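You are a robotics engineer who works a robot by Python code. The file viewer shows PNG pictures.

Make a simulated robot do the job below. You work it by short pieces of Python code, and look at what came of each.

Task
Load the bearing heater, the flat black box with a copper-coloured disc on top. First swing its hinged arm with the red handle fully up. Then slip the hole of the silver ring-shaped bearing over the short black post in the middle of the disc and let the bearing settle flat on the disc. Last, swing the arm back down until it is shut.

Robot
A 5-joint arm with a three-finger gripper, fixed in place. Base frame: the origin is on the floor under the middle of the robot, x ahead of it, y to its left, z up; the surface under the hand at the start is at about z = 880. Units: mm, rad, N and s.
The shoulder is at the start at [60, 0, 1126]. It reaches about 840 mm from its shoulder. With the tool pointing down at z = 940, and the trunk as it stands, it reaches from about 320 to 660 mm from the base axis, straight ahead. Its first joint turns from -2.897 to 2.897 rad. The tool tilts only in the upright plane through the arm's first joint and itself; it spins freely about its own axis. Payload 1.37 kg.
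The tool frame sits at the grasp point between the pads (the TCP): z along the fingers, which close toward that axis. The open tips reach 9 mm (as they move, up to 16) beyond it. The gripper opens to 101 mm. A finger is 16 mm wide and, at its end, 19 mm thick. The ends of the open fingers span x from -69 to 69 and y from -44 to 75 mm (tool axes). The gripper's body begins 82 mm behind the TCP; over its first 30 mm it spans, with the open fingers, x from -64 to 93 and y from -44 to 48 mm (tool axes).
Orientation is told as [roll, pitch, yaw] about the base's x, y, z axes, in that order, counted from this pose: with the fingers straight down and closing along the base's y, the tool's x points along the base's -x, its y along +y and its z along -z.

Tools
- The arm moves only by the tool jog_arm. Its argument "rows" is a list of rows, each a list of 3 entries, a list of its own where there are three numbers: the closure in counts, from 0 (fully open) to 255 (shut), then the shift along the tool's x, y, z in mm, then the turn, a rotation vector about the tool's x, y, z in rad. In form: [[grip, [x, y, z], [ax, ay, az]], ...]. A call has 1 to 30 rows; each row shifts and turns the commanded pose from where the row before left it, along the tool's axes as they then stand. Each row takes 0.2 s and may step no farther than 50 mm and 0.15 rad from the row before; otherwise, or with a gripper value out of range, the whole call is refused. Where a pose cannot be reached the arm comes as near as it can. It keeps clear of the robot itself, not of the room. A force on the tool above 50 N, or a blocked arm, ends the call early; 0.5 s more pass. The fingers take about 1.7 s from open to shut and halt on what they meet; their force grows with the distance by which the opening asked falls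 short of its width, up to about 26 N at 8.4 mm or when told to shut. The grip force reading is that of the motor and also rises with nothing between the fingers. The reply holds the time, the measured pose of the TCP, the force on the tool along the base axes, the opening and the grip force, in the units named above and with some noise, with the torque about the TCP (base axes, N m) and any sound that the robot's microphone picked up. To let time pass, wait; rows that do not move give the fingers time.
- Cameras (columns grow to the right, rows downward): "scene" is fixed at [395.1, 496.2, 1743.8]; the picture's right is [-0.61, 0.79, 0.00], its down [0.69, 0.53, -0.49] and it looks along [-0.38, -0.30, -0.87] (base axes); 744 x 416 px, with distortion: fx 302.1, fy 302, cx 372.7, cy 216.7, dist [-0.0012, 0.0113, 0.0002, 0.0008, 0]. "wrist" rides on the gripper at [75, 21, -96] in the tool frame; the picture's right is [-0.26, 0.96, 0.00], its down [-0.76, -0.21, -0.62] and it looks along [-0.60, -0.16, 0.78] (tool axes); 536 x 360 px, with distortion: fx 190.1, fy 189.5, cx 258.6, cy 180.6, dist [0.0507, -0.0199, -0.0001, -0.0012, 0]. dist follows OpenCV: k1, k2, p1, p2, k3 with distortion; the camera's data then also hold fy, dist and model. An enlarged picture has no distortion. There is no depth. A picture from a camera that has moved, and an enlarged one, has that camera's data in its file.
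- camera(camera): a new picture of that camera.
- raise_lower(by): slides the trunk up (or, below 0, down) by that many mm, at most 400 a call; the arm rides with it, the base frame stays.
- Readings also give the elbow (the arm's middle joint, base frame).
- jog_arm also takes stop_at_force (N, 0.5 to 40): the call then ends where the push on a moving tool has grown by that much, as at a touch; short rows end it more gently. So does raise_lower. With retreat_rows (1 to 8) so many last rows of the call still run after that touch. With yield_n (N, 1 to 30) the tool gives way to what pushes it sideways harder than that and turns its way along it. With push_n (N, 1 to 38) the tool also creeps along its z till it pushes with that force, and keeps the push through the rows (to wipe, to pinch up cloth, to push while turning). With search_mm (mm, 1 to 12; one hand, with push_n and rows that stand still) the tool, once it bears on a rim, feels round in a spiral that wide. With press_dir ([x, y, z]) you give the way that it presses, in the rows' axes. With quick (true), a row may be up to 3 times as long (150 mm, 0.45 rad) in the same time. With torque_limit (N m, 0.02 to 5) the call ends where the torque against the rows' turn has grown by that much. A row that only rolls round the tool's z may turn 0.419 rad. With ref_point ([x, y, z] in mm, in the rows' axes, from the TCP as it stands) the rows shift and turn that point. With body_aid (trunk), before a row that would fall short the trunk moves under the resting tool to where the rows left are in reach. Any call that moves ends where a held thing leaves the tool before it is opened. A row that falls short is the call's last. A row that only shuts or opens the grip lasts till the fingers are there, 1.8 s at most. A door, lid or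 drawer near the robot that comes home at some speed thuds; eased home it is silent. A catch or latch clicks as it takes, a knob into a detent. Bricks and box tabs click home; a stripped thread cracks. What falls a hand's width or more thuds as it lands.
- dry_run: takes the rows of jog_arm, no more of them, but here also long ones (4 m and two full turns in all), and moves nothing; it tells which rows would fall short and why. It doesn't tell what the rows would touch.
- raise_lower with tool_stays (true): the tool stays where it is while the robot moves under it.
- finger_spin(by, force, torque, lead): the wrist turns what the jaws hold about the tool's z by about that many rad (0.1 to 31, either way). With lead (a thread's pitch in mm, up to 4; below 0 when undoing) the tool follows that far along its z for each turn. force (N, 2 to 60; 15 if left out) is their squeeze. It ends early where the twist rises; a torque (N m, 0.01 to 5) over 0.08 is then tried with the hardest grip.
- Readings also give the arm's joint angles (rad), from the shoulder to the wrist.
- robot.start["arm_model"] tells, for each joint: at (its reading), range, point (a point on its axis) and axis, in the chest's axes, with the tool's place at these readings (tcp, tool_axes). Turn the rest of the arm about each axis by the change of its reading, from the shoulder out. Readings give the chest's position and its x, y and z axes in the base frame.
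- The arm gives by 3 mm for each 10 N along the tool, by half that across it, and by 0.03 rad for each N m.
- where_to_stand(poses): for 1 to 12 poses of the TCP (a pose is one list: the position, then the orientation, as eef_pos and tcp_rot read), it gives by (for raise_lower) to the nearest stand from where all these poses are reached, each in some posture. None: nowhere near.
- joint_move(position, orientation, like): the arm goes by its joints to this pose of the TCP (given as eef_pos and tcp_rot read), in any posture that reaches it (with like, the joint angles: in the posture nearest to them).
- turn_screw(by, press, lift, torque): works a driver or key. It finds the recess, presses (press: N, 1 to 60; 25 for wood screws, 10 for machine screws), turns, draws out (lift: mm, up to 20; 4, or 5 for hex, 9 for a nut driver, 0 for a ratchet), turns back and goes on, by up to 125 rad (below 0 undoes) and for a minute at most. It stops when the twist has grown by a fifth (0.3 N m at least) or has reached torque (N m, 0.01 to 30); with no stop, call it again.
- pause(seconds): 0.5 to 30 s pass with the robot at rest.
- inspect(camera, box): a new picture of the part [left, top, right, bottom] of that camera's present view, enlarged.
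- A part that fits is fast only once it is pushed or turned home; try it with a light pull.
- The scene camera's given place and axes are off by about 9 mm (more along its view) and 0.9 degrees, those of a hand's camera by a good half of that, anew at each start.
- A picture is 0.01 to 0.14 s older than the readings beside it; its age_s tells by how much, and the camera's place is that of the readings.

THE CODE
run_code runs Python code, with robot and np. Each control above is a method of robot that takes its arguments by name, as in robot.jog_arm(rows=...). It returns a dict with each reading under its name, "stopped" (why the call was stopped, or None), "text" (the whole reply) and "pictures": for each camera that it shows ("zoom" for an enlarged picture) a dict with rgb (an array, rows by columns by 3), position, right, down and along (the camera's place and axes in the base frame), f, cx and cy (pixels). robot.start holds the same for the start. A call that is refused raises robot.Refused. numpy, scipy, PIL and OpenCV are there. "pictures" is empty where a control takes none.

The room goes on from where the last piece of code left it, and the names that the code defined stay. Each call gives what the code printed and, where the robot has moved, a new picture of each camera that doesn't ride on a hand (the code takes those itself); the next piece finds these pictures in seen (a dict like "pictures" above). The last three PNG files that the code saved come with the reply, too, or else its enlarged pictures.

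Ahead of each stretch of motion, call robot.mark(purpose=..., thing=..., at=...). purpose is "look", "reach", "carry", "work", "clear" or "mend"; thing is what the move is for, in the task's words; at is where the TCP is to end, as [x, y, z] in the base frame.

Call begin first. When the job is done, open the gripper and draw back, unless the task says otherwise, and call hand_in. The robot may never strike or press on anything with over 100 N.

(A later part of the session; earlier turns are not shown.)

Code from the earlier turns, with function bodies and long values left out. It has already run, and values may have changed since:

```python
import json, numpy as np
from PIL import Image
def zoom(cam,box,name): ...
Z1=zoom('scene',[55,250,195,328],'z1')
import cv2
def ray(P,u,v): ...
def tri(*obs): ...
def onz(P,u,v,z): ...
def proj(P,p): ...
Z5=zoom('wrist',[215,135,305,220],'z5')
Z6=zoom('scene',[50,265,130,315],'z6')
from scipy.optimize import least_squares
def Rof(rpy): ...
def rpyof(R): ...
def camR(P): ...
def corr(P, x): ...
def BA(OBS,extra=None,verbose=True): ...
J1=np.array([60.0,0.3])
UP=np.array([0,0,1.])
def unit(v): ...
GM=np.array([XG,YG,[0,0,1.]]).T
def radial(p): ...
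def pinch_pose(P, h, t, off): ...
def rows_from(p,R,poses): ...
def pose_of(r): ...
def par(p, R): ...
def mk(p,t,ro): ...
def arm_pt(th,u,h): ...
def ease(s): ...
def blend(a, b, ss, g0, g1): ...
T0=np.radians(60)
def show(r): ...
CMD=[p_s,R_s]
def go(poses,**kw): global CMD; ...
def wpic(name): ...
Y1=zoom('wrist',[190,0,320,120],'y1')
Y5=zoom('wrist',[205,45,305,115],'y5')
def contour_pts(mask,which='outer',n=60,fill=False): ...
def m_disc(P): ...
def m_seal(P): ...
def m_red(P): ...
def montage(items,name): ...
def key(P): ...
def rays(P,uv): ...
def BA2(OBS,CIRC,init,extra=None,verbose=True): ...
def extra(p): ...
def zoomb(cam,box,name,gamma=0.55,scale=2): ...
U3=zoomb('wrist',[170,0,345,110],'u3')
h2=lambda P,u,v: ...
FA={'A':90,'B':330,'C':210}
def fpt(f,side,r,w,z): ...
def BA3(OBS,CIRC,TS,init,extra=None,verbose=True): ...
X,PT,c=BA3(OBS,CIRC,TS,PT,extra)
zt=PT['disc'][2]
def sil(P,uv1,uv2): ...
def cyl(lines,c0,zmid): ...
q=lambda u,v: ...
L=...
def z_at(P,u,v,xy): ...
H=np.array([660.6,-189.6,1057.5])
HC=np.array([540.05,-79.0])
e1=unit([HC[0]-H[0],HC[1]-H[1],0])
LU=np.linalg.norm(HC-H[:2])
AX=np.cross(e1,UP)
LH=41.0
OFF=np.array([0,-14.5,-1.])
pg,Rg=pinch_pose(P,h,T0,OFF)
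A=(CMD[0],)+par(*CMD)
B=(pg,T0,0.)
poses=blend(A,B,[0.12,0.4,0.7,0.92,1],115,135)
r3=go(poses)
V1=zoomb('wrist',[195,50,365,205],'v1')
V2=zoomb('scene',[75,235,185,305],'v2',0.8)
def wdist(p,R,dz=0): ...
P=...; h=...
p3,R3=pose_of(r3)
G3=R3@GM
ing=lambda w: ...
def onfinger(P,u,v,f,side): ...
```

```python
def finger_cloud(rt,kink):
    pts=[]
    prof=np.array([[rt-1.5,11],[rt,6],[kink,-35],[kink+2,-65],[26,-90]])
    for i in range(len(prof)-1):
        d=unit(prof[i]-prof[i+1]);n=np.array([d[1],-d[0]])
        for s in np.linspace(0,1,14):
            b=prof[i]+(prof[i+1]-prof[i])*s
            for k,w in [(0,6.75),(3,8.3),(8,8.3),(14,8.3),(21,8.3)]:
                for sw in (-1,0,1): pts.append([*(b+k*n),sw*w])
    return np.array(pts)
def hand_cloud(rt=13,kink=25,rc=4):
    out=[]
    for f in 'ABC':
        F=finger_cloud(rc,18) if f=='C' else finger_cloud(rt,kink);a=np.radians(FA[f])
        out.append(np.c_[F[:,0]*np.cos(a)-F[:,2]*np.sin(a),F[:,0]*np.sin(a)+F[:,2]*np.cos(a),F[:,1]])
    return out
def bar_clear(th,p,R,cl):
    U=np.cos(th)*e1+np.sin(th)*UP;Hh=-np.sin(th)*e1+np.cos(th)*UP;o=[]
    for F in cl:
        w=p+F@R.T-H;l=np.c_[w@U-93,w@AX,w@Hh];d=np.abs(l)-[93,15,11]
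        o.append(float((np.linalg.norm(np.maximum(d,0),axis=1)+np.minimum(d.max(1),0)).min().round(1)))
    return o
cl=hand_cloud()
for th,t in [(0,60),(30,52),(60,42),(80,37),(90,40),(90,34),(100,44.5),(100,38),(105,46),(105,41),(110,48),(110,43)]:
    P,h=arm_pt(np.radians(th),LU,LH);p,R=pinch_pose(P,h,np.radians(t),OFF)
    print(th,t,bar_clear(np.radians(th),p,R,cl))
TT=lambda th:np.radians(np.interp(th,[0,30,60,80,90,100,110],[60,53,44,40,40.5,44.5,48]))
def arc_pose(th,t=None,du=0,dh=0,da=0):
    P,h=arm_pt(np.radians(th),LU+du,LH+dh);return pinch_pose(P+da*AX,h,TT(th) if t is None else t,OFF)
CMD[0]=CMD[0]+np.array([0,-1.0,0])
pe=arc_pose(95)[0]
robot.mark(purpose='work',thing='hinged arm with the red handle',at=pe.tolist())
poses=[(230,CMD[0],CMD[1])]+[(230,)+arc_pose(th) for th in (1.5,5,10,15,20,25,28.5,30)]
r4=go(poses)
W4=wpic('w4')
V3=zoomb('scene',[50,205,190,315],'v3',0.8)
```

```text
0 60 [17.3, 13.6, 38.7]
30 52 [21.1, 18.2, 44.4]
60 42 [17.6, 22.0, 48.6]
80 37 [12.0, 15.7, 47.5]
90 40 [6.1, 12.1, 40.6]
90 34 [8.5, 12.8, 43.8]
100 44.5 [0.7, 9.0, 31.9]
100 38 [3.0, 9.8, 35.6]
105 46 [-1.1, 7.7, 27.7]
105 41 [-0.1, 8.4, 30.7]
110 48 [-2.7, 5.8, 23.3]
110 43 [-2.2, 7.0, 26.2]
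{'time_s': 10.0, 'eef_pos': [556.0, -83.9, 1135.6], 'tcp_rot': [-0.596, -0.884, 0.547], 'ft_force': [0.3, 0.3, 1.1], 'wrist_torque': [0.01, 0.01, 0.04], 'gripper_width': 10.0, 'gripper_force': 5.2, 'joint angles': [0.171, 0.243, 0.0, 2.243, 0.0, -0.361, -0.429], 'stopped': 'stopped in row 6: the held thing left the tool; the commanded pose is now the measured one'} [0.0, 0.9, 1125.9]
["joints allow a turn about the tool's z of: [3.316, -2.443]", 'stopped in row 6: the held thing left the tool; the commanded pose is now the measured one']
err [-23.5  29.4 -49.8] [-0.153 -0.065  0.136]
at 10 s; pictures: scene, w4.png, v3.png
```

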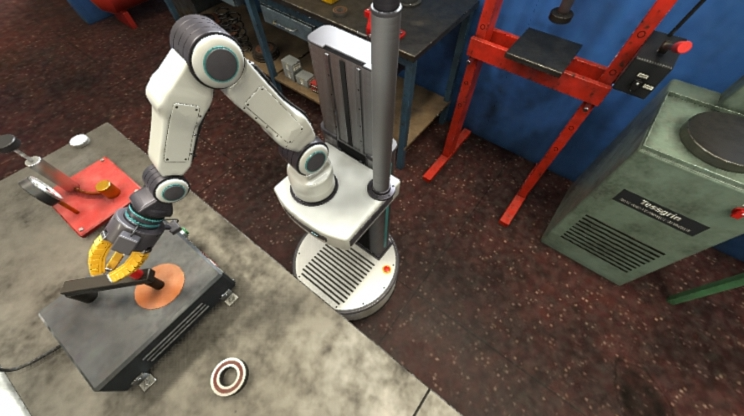

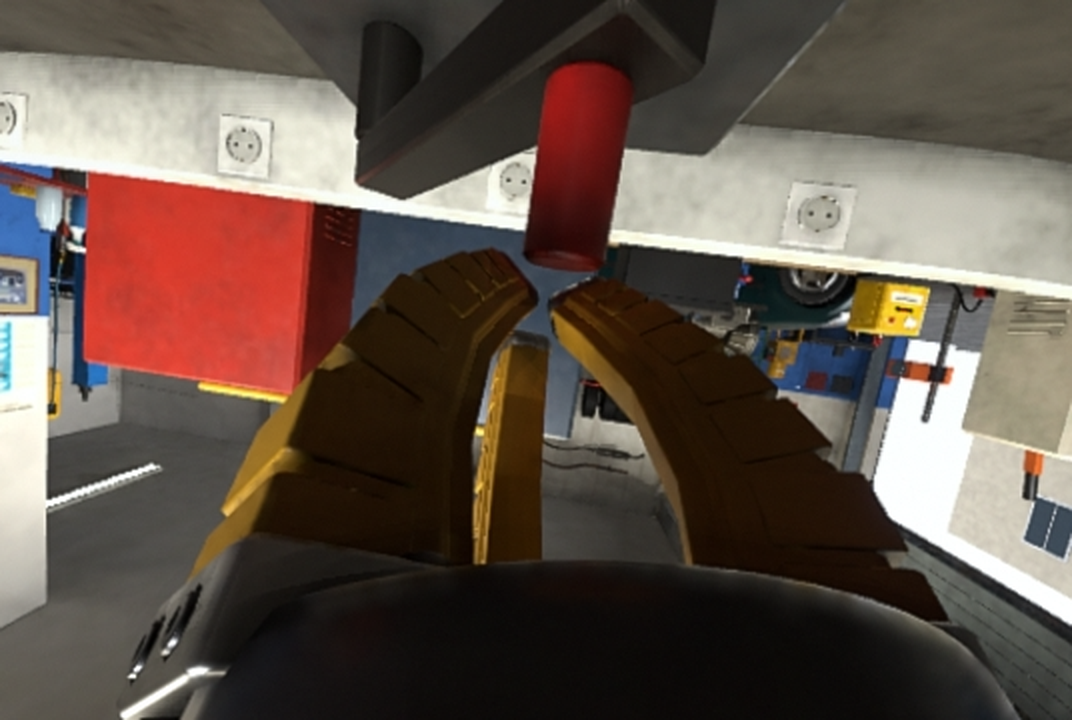

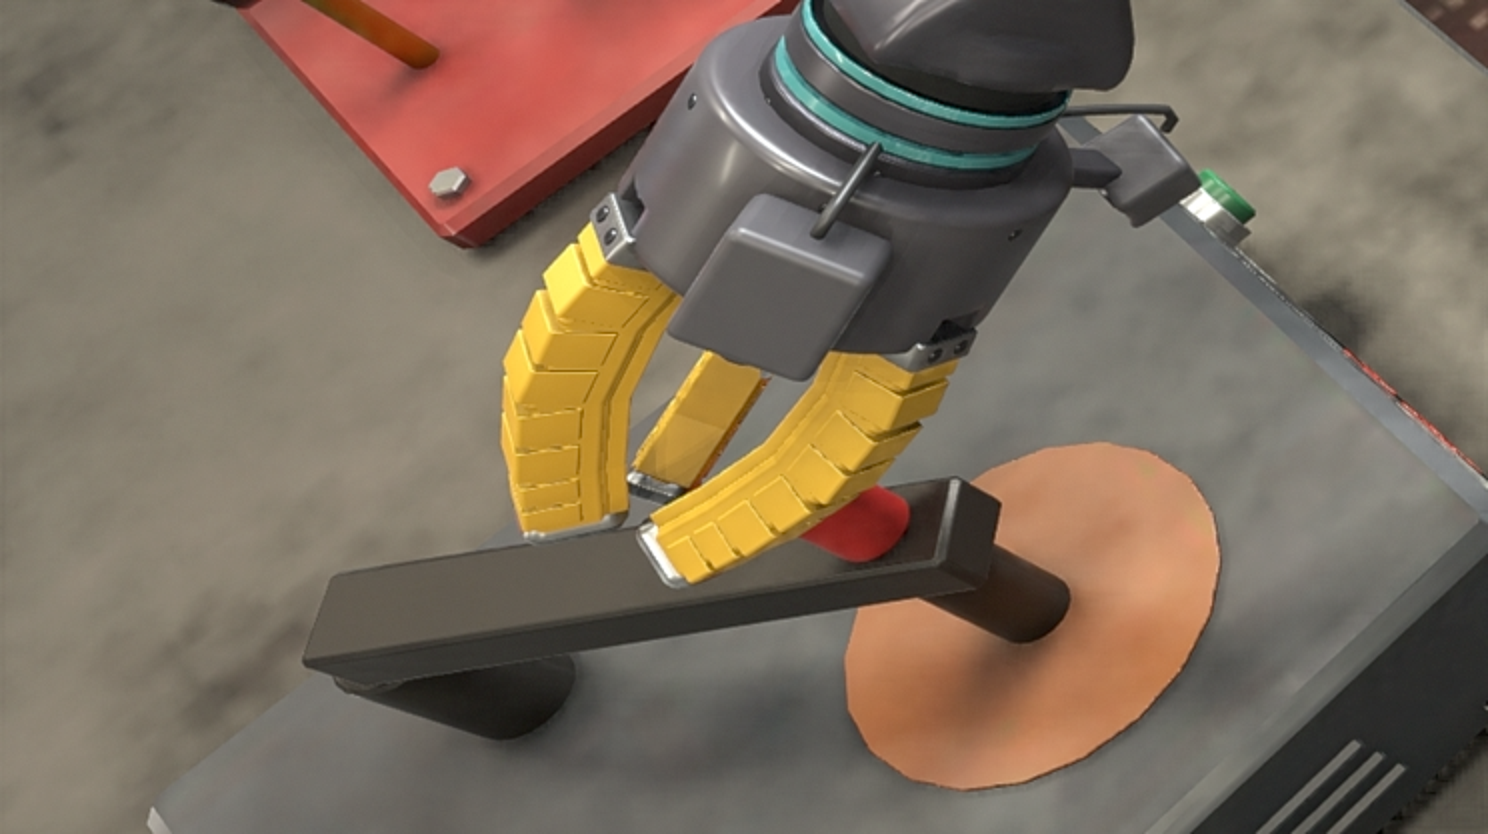

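```python
def gm(yg): yg=np.array(yg,float);return np.array([np.cross(yg,[0,0,1.]),yg,[0,0,1.]]).T
GMF=gm([0,-1,0])
def pinch_pose2(P,h,t,off,M):
    p,R=pinch_pose(P,h,t,off);return p,R@GM@M.T
def prof_of(r):
    sl=np.radians((r-29)*0.81);zt=8.7-max(0,r-32)*0.17
    tip=np.array([r,zt]);d=np.array([np.sin(sl),np.cos(sl)]);k=tip-42*d
    return np.array([tip+4*d,tip,k,[(k[0]+26)/2+max(0,(50-r))*0.05,-62],[26,-90]])
def fcloud(r,f):
    pts=[];prof=prof_of(r)
    for i in range(len(prof)-1):
        d=unit(prof[i]-prof[i+1]);n=np.array([d[1],-d[0]])
        for s in np.linspace(0,1,3 if i==0 else 15):
            b=prof[i]+(prof[i+1]-prof[i])*s
            for k,w in [(0.5 if i==0 else 0,6.75),(3,8.3),(8,8.3),(14,8.3),(21,8.3)]:
                for sw in (-1,-.5,0,.5,1): pts.append([*(b+k*n),sw*w])
    F=np.array(pts);a=np.radians(FA[f])
    return np.c_[F[:,0]*np.cos(a)-F[:,2]*np.sin(a),F[:,0]*np.sin(a)+F[:,2]*np.cos(a),F[:,1]]
def sdf_parts(w,th):
    U=np.cos(th)*e1+np.sin(th)*UP;Hh=-np.sin(th)*e1+np.cos(th)*UP
    l=np.c_[(w-H)@U,(w-H)@AX,(w-H)@Hh]
    def box(d): return np.linalg.norm(np.maximum(d,0),axis=1)+np.minimum(d.max(1),0)
    bar=box(np.abs(l-[93,0,0])-[93,15,11])
    han=box(np.c_[np.hypot(l[:,0]-LU,l[:,1])-11,np.abs(l[:,2]-33)-22])
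    post=box(np.c_[np.linalg.norm(w[:,:2]-HC,axis=1)-12,np.abs(w[:,2]-1017)-28.5])
    return [round(float(x.min()),1) for x in (bar,han,post)]
def clear(p,R,rs,th=0): return {f:sdf_parts(p+fcloud(r,f)@R.T,np.radians(th)) for f,r in zip('ABC',rs)}
OFF2=np.array([0,14,-2.5]);LH2=31.;T1=np.radians(55)
P,h=arm_pt(0,LU,LH2);pF,RF=pinch_pose2(P,h,T1,OFF2,GMF)
print(pF,np.degrees(par(pF,RF)),np.degrees(par(*CMD)))
for rs in [(42,42,42),(38,25,25),(35,14,14),(33,12,12)]: print(rs,clear(pF,RF,rs))
from scipy.interpolate import CubicSpline,PchipInterpolator
t_,ro_=par(*CMD);roF=par(pF,RF)[1];rd=radial(pF)
kn=np.array([0,.3,.58,.8,1]);WP=np.array([CMD[0],CMD[0]-36*rd+14*UP,pF-40*rd+48*UP,pF-24*RF[:,2],pF])
sp=CubicSpline(kn,WP)
N=15;poses=[]
for i in range(1,N+1):
    s=0.5*i/N+0.5*ease(i/N);p=sp(s);ro=ro_+(roF-ro_)*np.interp(s,[0.08,0.2,0.7,0.85],[0,.1,.9,1]);t=t_+(T1-t_)*s
    g=max(60,230-28*i);R=mk(p,t,ro);poses.append((g,p,R))
    r_=np.interp(g,[0,55,115,230],[50.4,39.8,30.8,6]);print(i,g,p.round(0),np.degrees(ro).round(0),min(min(v) for v in clear(p,R,(r_,)*3).values()))
rows=rows_from(*CMD,poses);print(max(np.linalg.norm(r[2]) for r in rows),robot.dry_run(rows=rows)['text'])
```

```text
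[ 534.14779796  -78.0250086  1075.59793029] [55.         59.99999989] [58.3487676  -5.43151454]
(42, 42, 42) {'A': [4.7, 31.5, 9.9], 'B': [18.7, 18.7, 47.8], 'C': [26.5, 18.7, 47.8]}
(38, 25, 25) {'A': [1.3, 28.1, 6.9], 'B': [5.6, 8.0, 31.9], 'C': [11.5, 8.0, 31.9]}
(35, 14, 14) {'A': [-0.4, 25.6, 4.6], 'B': [0.2, -0.4, 23.9], 'C': [0.8, -0.4, 23.9]}
(33, 12, 12) {'A': [-1.3, 23.8, 3.1], 'B': [-0.7, -2.0, 22.8], 'C': [-0.3, -2.0, 22.8]}
1 202 [ 554.  -84. 1140.] -5.0 10.9
2 174 [ 550.  -84. 1145.] -5.0 12.8
3 146 [ 542.  -82. 1149.] -2.0 13.9
4 118 [ 533.  -81. 1151.] 3.0 15.4
5 90 [ 521.  -78. 1150.] 11.0 21.1
6 62 [ 509.  -76. 1146.] 20.0 33.3
7 60 [ 500.  -73. 1139.] 28.0 42.5
8 60 [ 495.  -72. 1129.] 37.0 38.8
9 60 [ 496.  -72. 1117.] 46.0 31.3
10 60 [ 503.  -73. 1104.] 54.0 21.9
11 60 [ 512.  -74. 1092.] 57.0 14.7
12 60 [ 521.  -76. 1083.] 60.0 6.3
13 60 [ 528.  -77. 1078.] 60.0 4.7
14 60 [ 532.  -78. 1076.] 60.0 3.5
15 60 [ 534.  -78. 1076.] 60.0 2.1
0.15297177190579966 every row is in reach
at 10 s; pictures: scene
```

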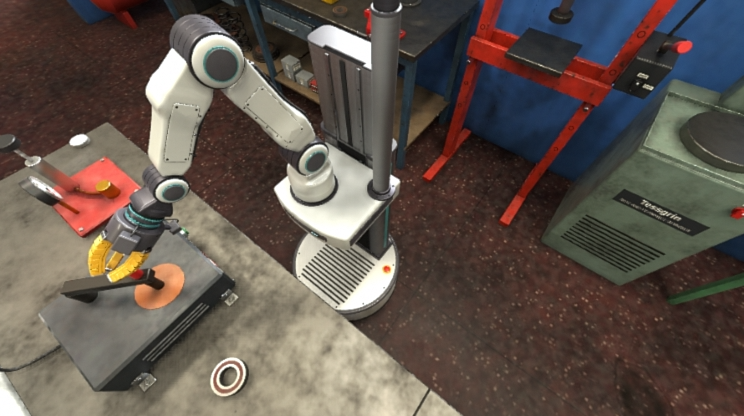

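```python
LH2=33.;OFF2=np.array([0,14,-3.5])
P,h=arm_pt(0,LU,LH2);pF,RF=pinch_pose2(P,h,T1,OFF2,GMF)
print(pF,clear(pF,RF,(36,14,14)),clear(pF,RF,(45,45,45)))
WP=np.array([CMD[0],CMD[0]-36*rd+10*UP,pF-40*rd+46*UP,pF-24*RF[:,2],pF]);sp=CubicSpline(kn,WP)
poses=[]
for i in range(1,N+1):
    s=0.5*i/N+0.5*ease(i/N);p=sp(s);ro=ro_+(roF-ro_)*np.interp(s,[0.05,0.17,0.73,0.87],[0,.08,.92,1]);t=t_+(T1-t_)*s
    poses.append((max(30,230-28*i),p,mk(p,t,ro)))
robot.mark(purpose='mend',thing='red handle of the hinged arm',at=pF.tolist())
r5=go(poses)
W5=wpic('w5')
V4=zoomb('scene',[75,235,185,305],'v4',0.8)
V5=zoomb('wrist',[160,40,400,220],'v5')
print(proj(c(V5),[540.05,-79,1112.5])*2,proj(c(V5),[515.7,-74.9,1046.5])*2)
```

```text
[ 534.95599711  -78.15851593 1077.02435385] {'A': [-0.6, 24.8, 4.5], 'B': [1.6, -0.3, 25.4], 'C': [2.2, -0.3, 25.4]} {'A': [5.8, 32.4, 11.4], 'B': [22.0, 20.1, 52.0], 'C': [30.1, 20.1, 52.0]}
{'time_s': 13.4, 'eef_pos': [535.6, -79.1, 1076.1], 'tcp_rot': [-0.961, 0.002, 1.406], 'ft_force': [-0.5, -0.8, 0.0], 'wrist_torque': [-0.04, 0.0, -0.01], 'gripper_width': 87.6, 'gripper_force': 1.2, 'joint angles': [0.166, 0.339, 0.0, 2.358, 0.0, -0.517, -1.573], 'stopped': None} [-0.2, 0.8, 1125.8]
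["joints allow a turn about the tool's z of: [4.538, -1.396]"]
err [ 0.6 -0.9 -0.9] [-0.002 -0.001 -0.001]
[283.04849928 630.4190801 ] [710.6631223  470.57603007]
at 13 s; pictures: scene, w5.png, v4.png, v5.png
```

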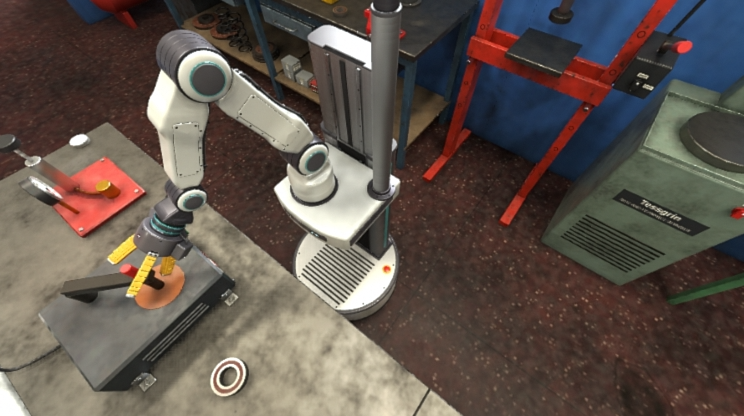

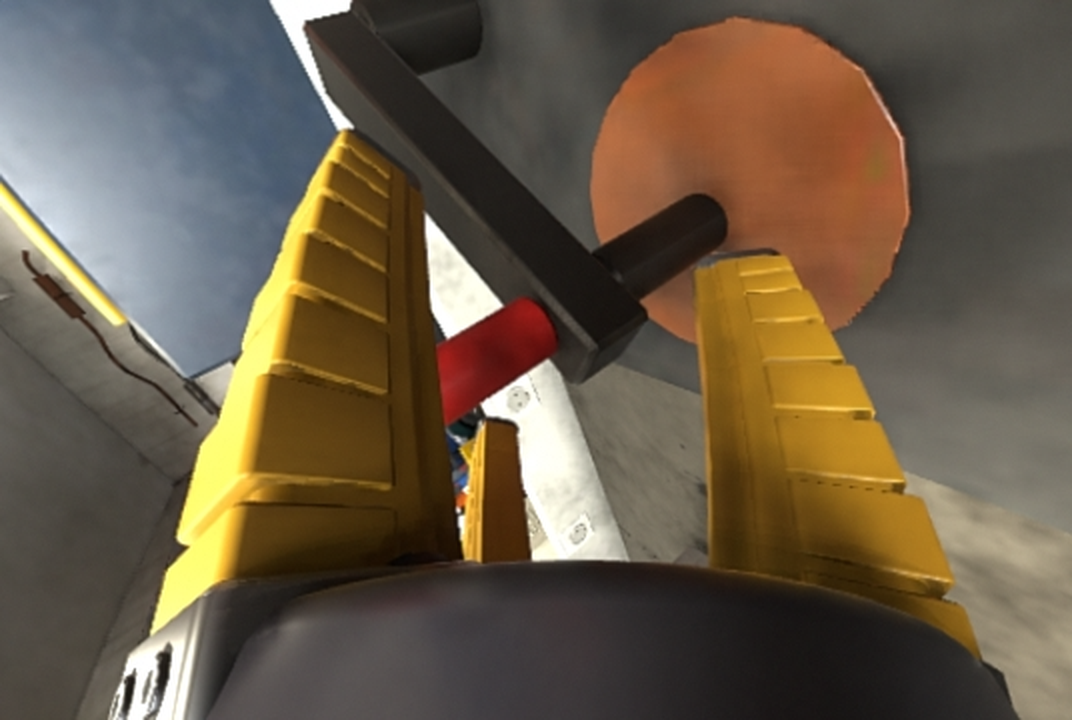

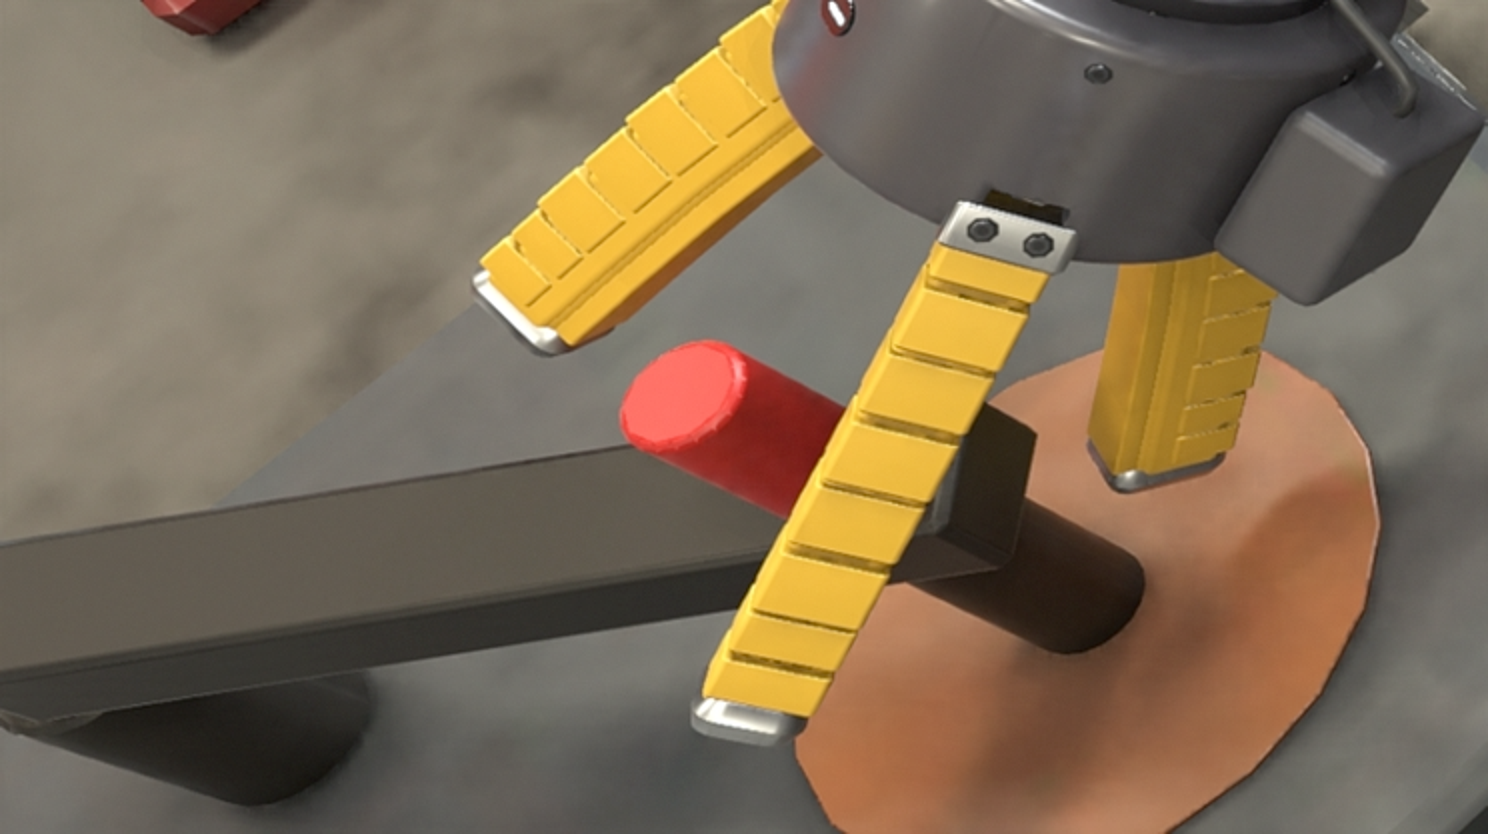

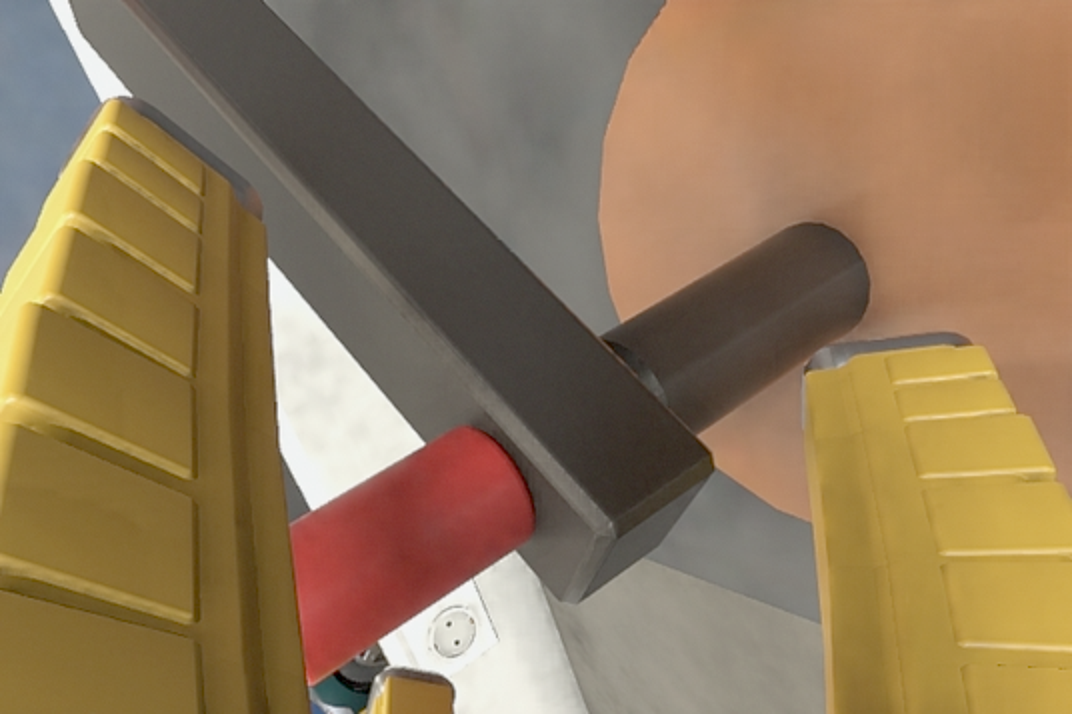

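```python
robot.mark(purpose='reach',thing='red handle of the hinged arm',at=pF.tolist())
r6=go([(170,pF,RF)])
W6=wpic('w6')
V6=zoomb('scene',[75,235,185,305],'v6',0.8)
V7=zoomb('wrist',[160,40,400,220],'v7')
```

```text
{'time_s': 14.9, 'eef_pos': [529.5, -80.2, 1068.7], 'tcp_rot': [-0.959, 0.004, 1.4], 'ft_force': [-10.1, 6.6, -13.0], 'wrist_torque': [-0.16, -0.71, -0.39], 'gripper_width': 45.8, 'gripper_force': 25.9, 'joint angles': [0.171, 0.353, 0.0, 2.389, 0.0, -0.56, -1.574], 'stopped': None} [-1.1, 0.6, 1124.8]
['mean force: [-3.62, 2.16, -6.66]', "joints allow a turn about the tool's z of: [4.538, -1.396]"]
err [-5.5 -2.  -8.3] [-0.004  0.002 -0.007]
at 15 s; pictures: scene, w6.png, v6.png, v7.png
```

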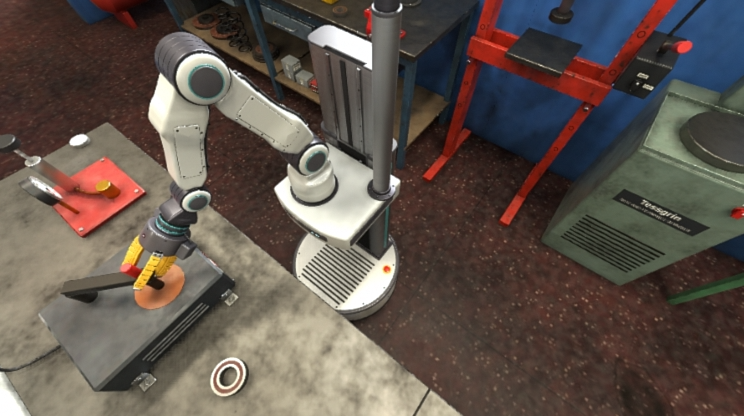

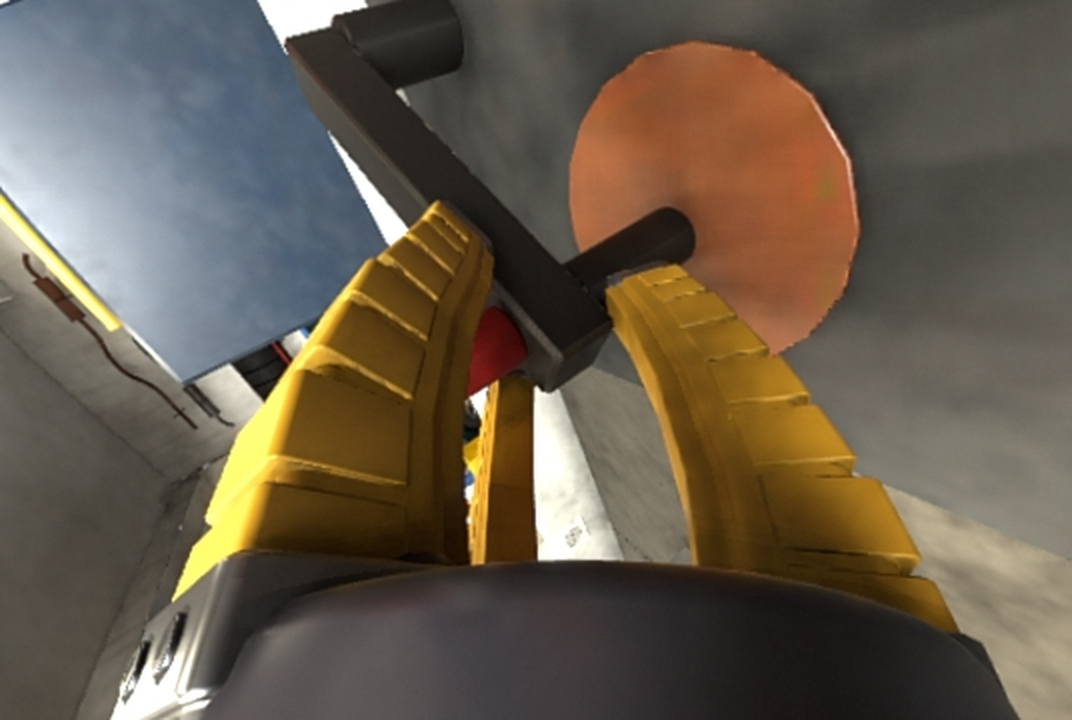

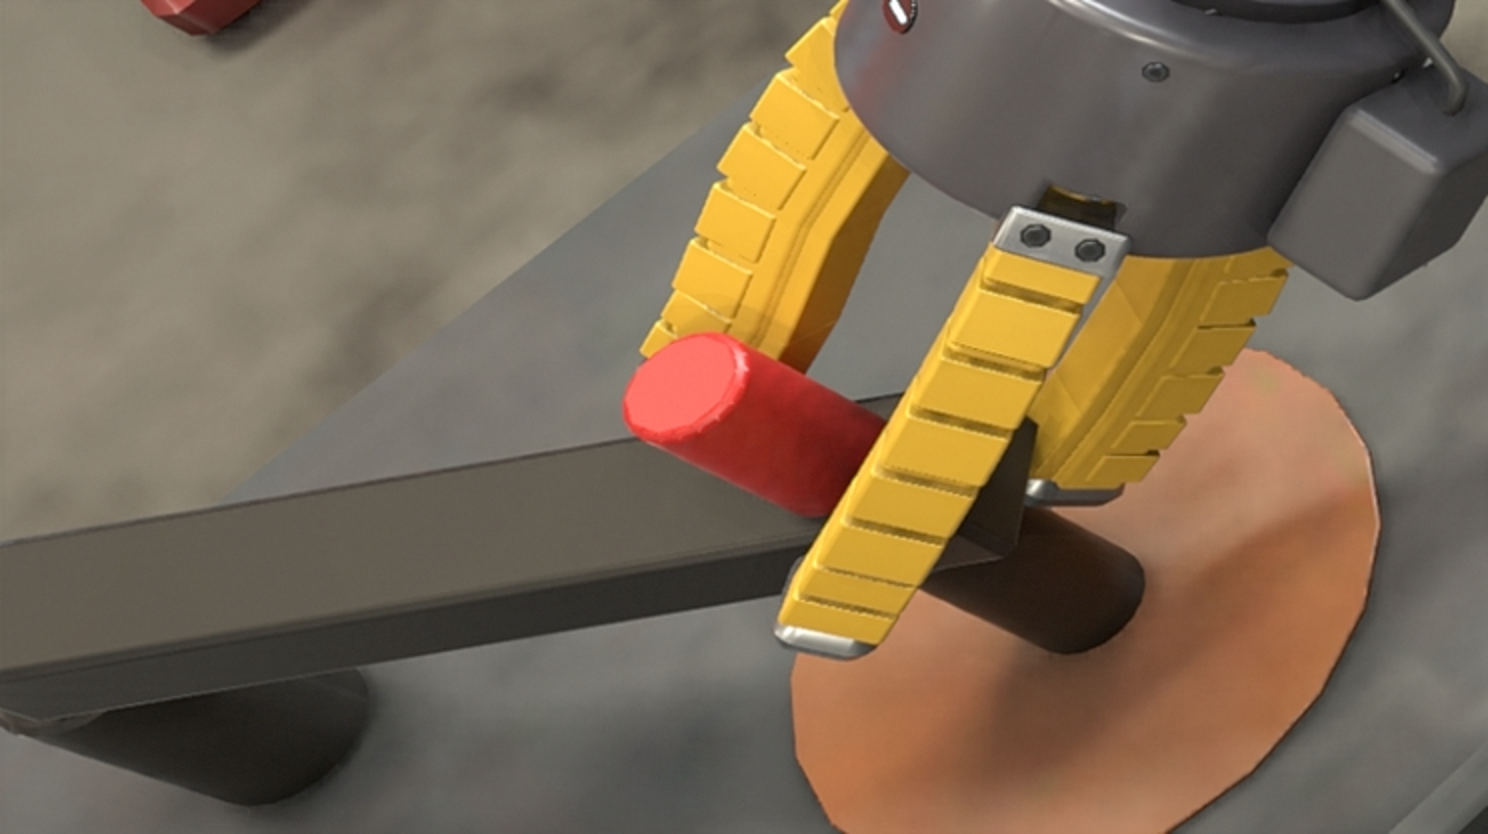

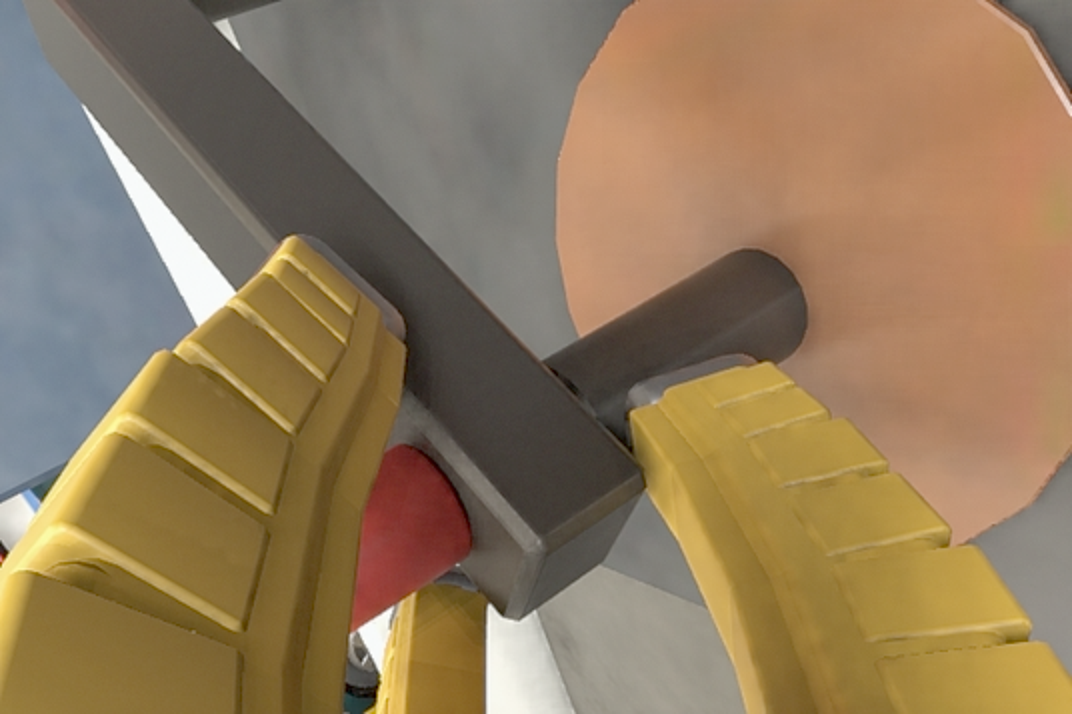

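```python
a=cv2.resize(V4['rgb'],None,fx=2,fy=2,interpolation=cv2.INTER_CUBIC);b=cv2.resize(V6['rgb'],None,fx=2,fy=2,interpolation=cv2.INTER_CUBIC)
g=lambda x:(255*(cv2.cvtColor(x,cv2.COLOR_RGB2GRAY)/255.)**0.6).astype(np.uint8)
Image.fromarray(np.dstack([g(a),g(b),g(b)])).save('d.png')
for n,p_ in [('fA bottom',[515.7,-74.9,1046.5]),('fA top',[515.6,-74.9,1068.5]),('fB top',[534.5,-54.8,1068])]:
    print(n,(proj(c(V5),p_)*2).round(0),(proj(c(V7),p_)*2).round(0))
print('post base',(proj(c(V5),[540.1,-79,989.3])*2).round(0),(proj(c(V7),[540.1,-79,989.3])*2).round(0))
V8=zoomb('scene',[50,240,190,320],'v8',0.7)
V9=zoomb('wrist',[125,0,245,75],'v9')
print(V8['age_s'])
```

```text
fA bottom [711. 471.] [649. 487.]
fA top [608. 544.] [544. 560.]
fB top [568. 608.] [517. 621.]
post base [808. 295.] [759. 311.]
0.076
at 15 s; pictures: d.png, v8.png, v9.png
```

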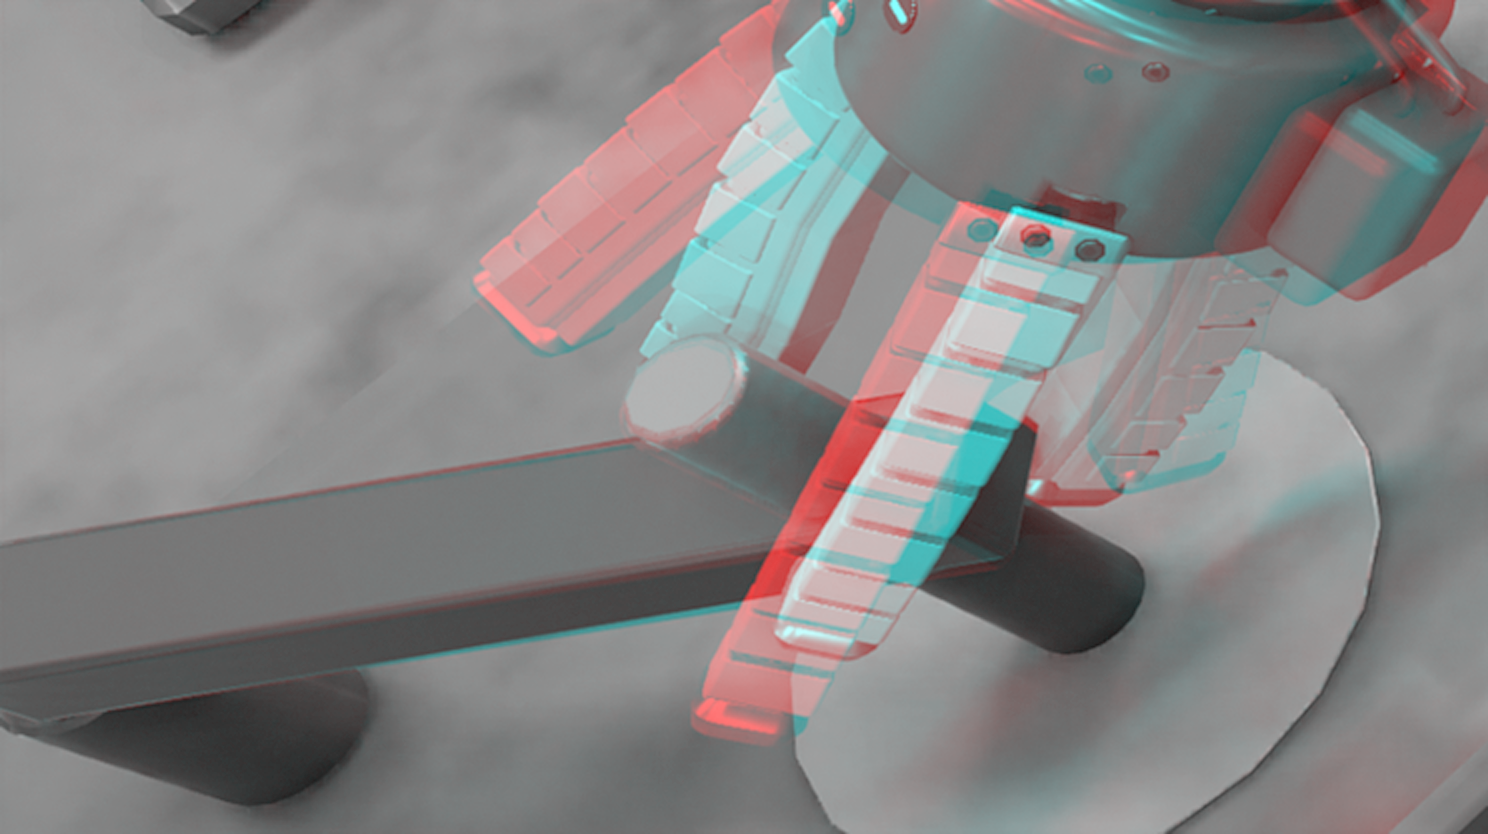

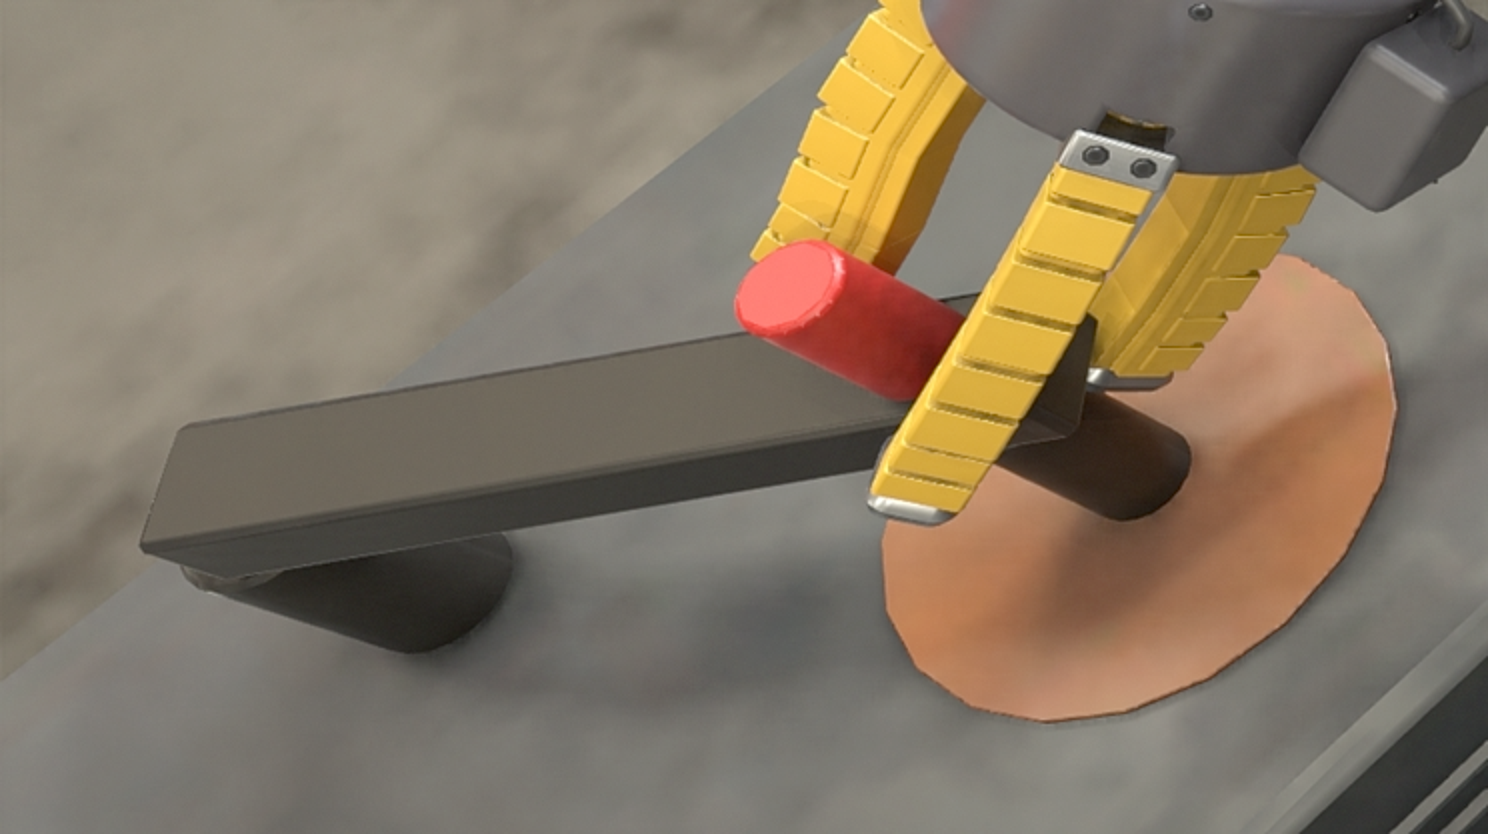

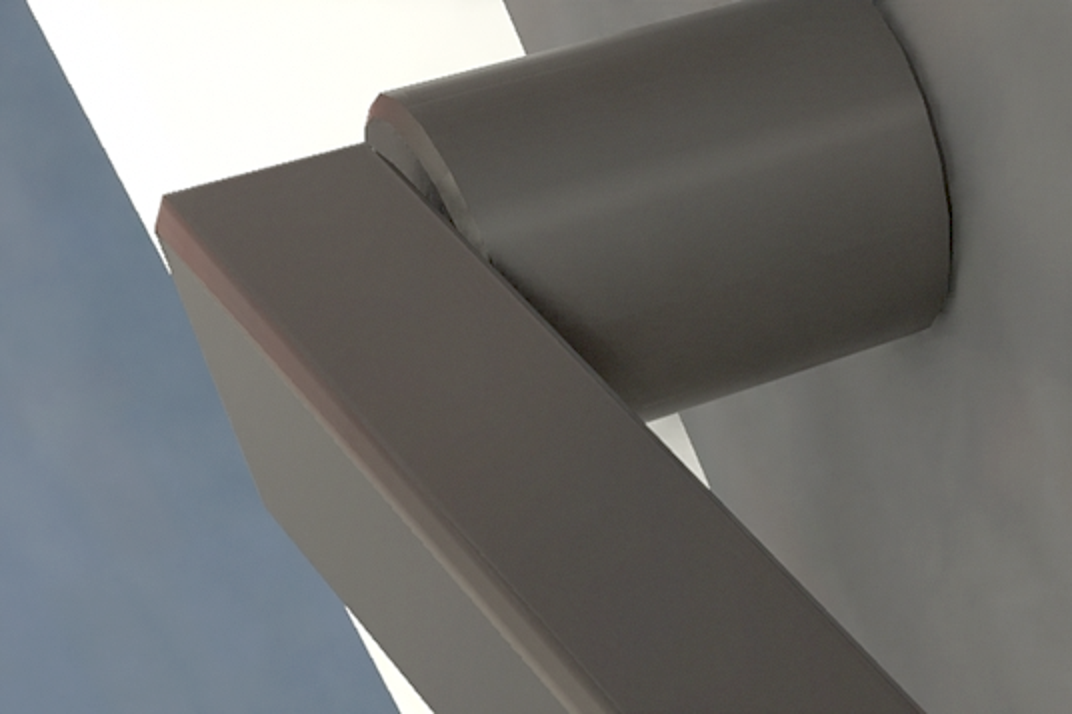

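```python
robot.mark(purpose='mend',thing='red handle of the hinged arm',at=[540,-80,1093])
zF=RF[:,2]
poses=[(50,pF,RF)]
for k,(b,u,t) in enumerate([(5,0,54),(14,0,51),(22,3,47)]):
    p=pF-b*zF+u*UP;poses.append((50,p,mk(p,np.radians(t),roF)))
print([min(min(v) for v in clear(p,R,(41,)*3).values()) for g_,p,R in poses])
r7=go(poses)
V10=zoomb('scene',[75,235,185,305],'v10',0.8)
b=cv2.resize(V10['rgb'],None,fx=2,fy=2,interpolation=cv2.INTER_CUBIC)
Image.fromarray(np.dstack([g(a),g(b),g(b)])).save('d.png')
W7=wpic('w7')
```

```text
[2.4, 3.3, 7.7, 16.9]
{'time_s': 18.0, 'eef_pos': [517.5, -74.3, 1093.5], 'tcp_rot': [-0.819, 0.0, 1.408], 'ft_force': [-0.5, -0.6, 0.1], 'wrist_torque': [-0.05, 0.0, -0.01], 'gripper_width': 79.8, 'gripper_force': 1.7, 'joint angles': [0.164, 0.229, 0.0, 2.29, 0.0, -0.195, -1.571], 'stopped': None} [-0.0, 1.0, 1126.9]
["joints allow a turn about the tool's z of: [4.538, -1.396]"]
err [0.3 0.9 0.9] [0.    0.001 0.001]
at 18 s; pictures: scene, v10.png, d.png, w7.png
```

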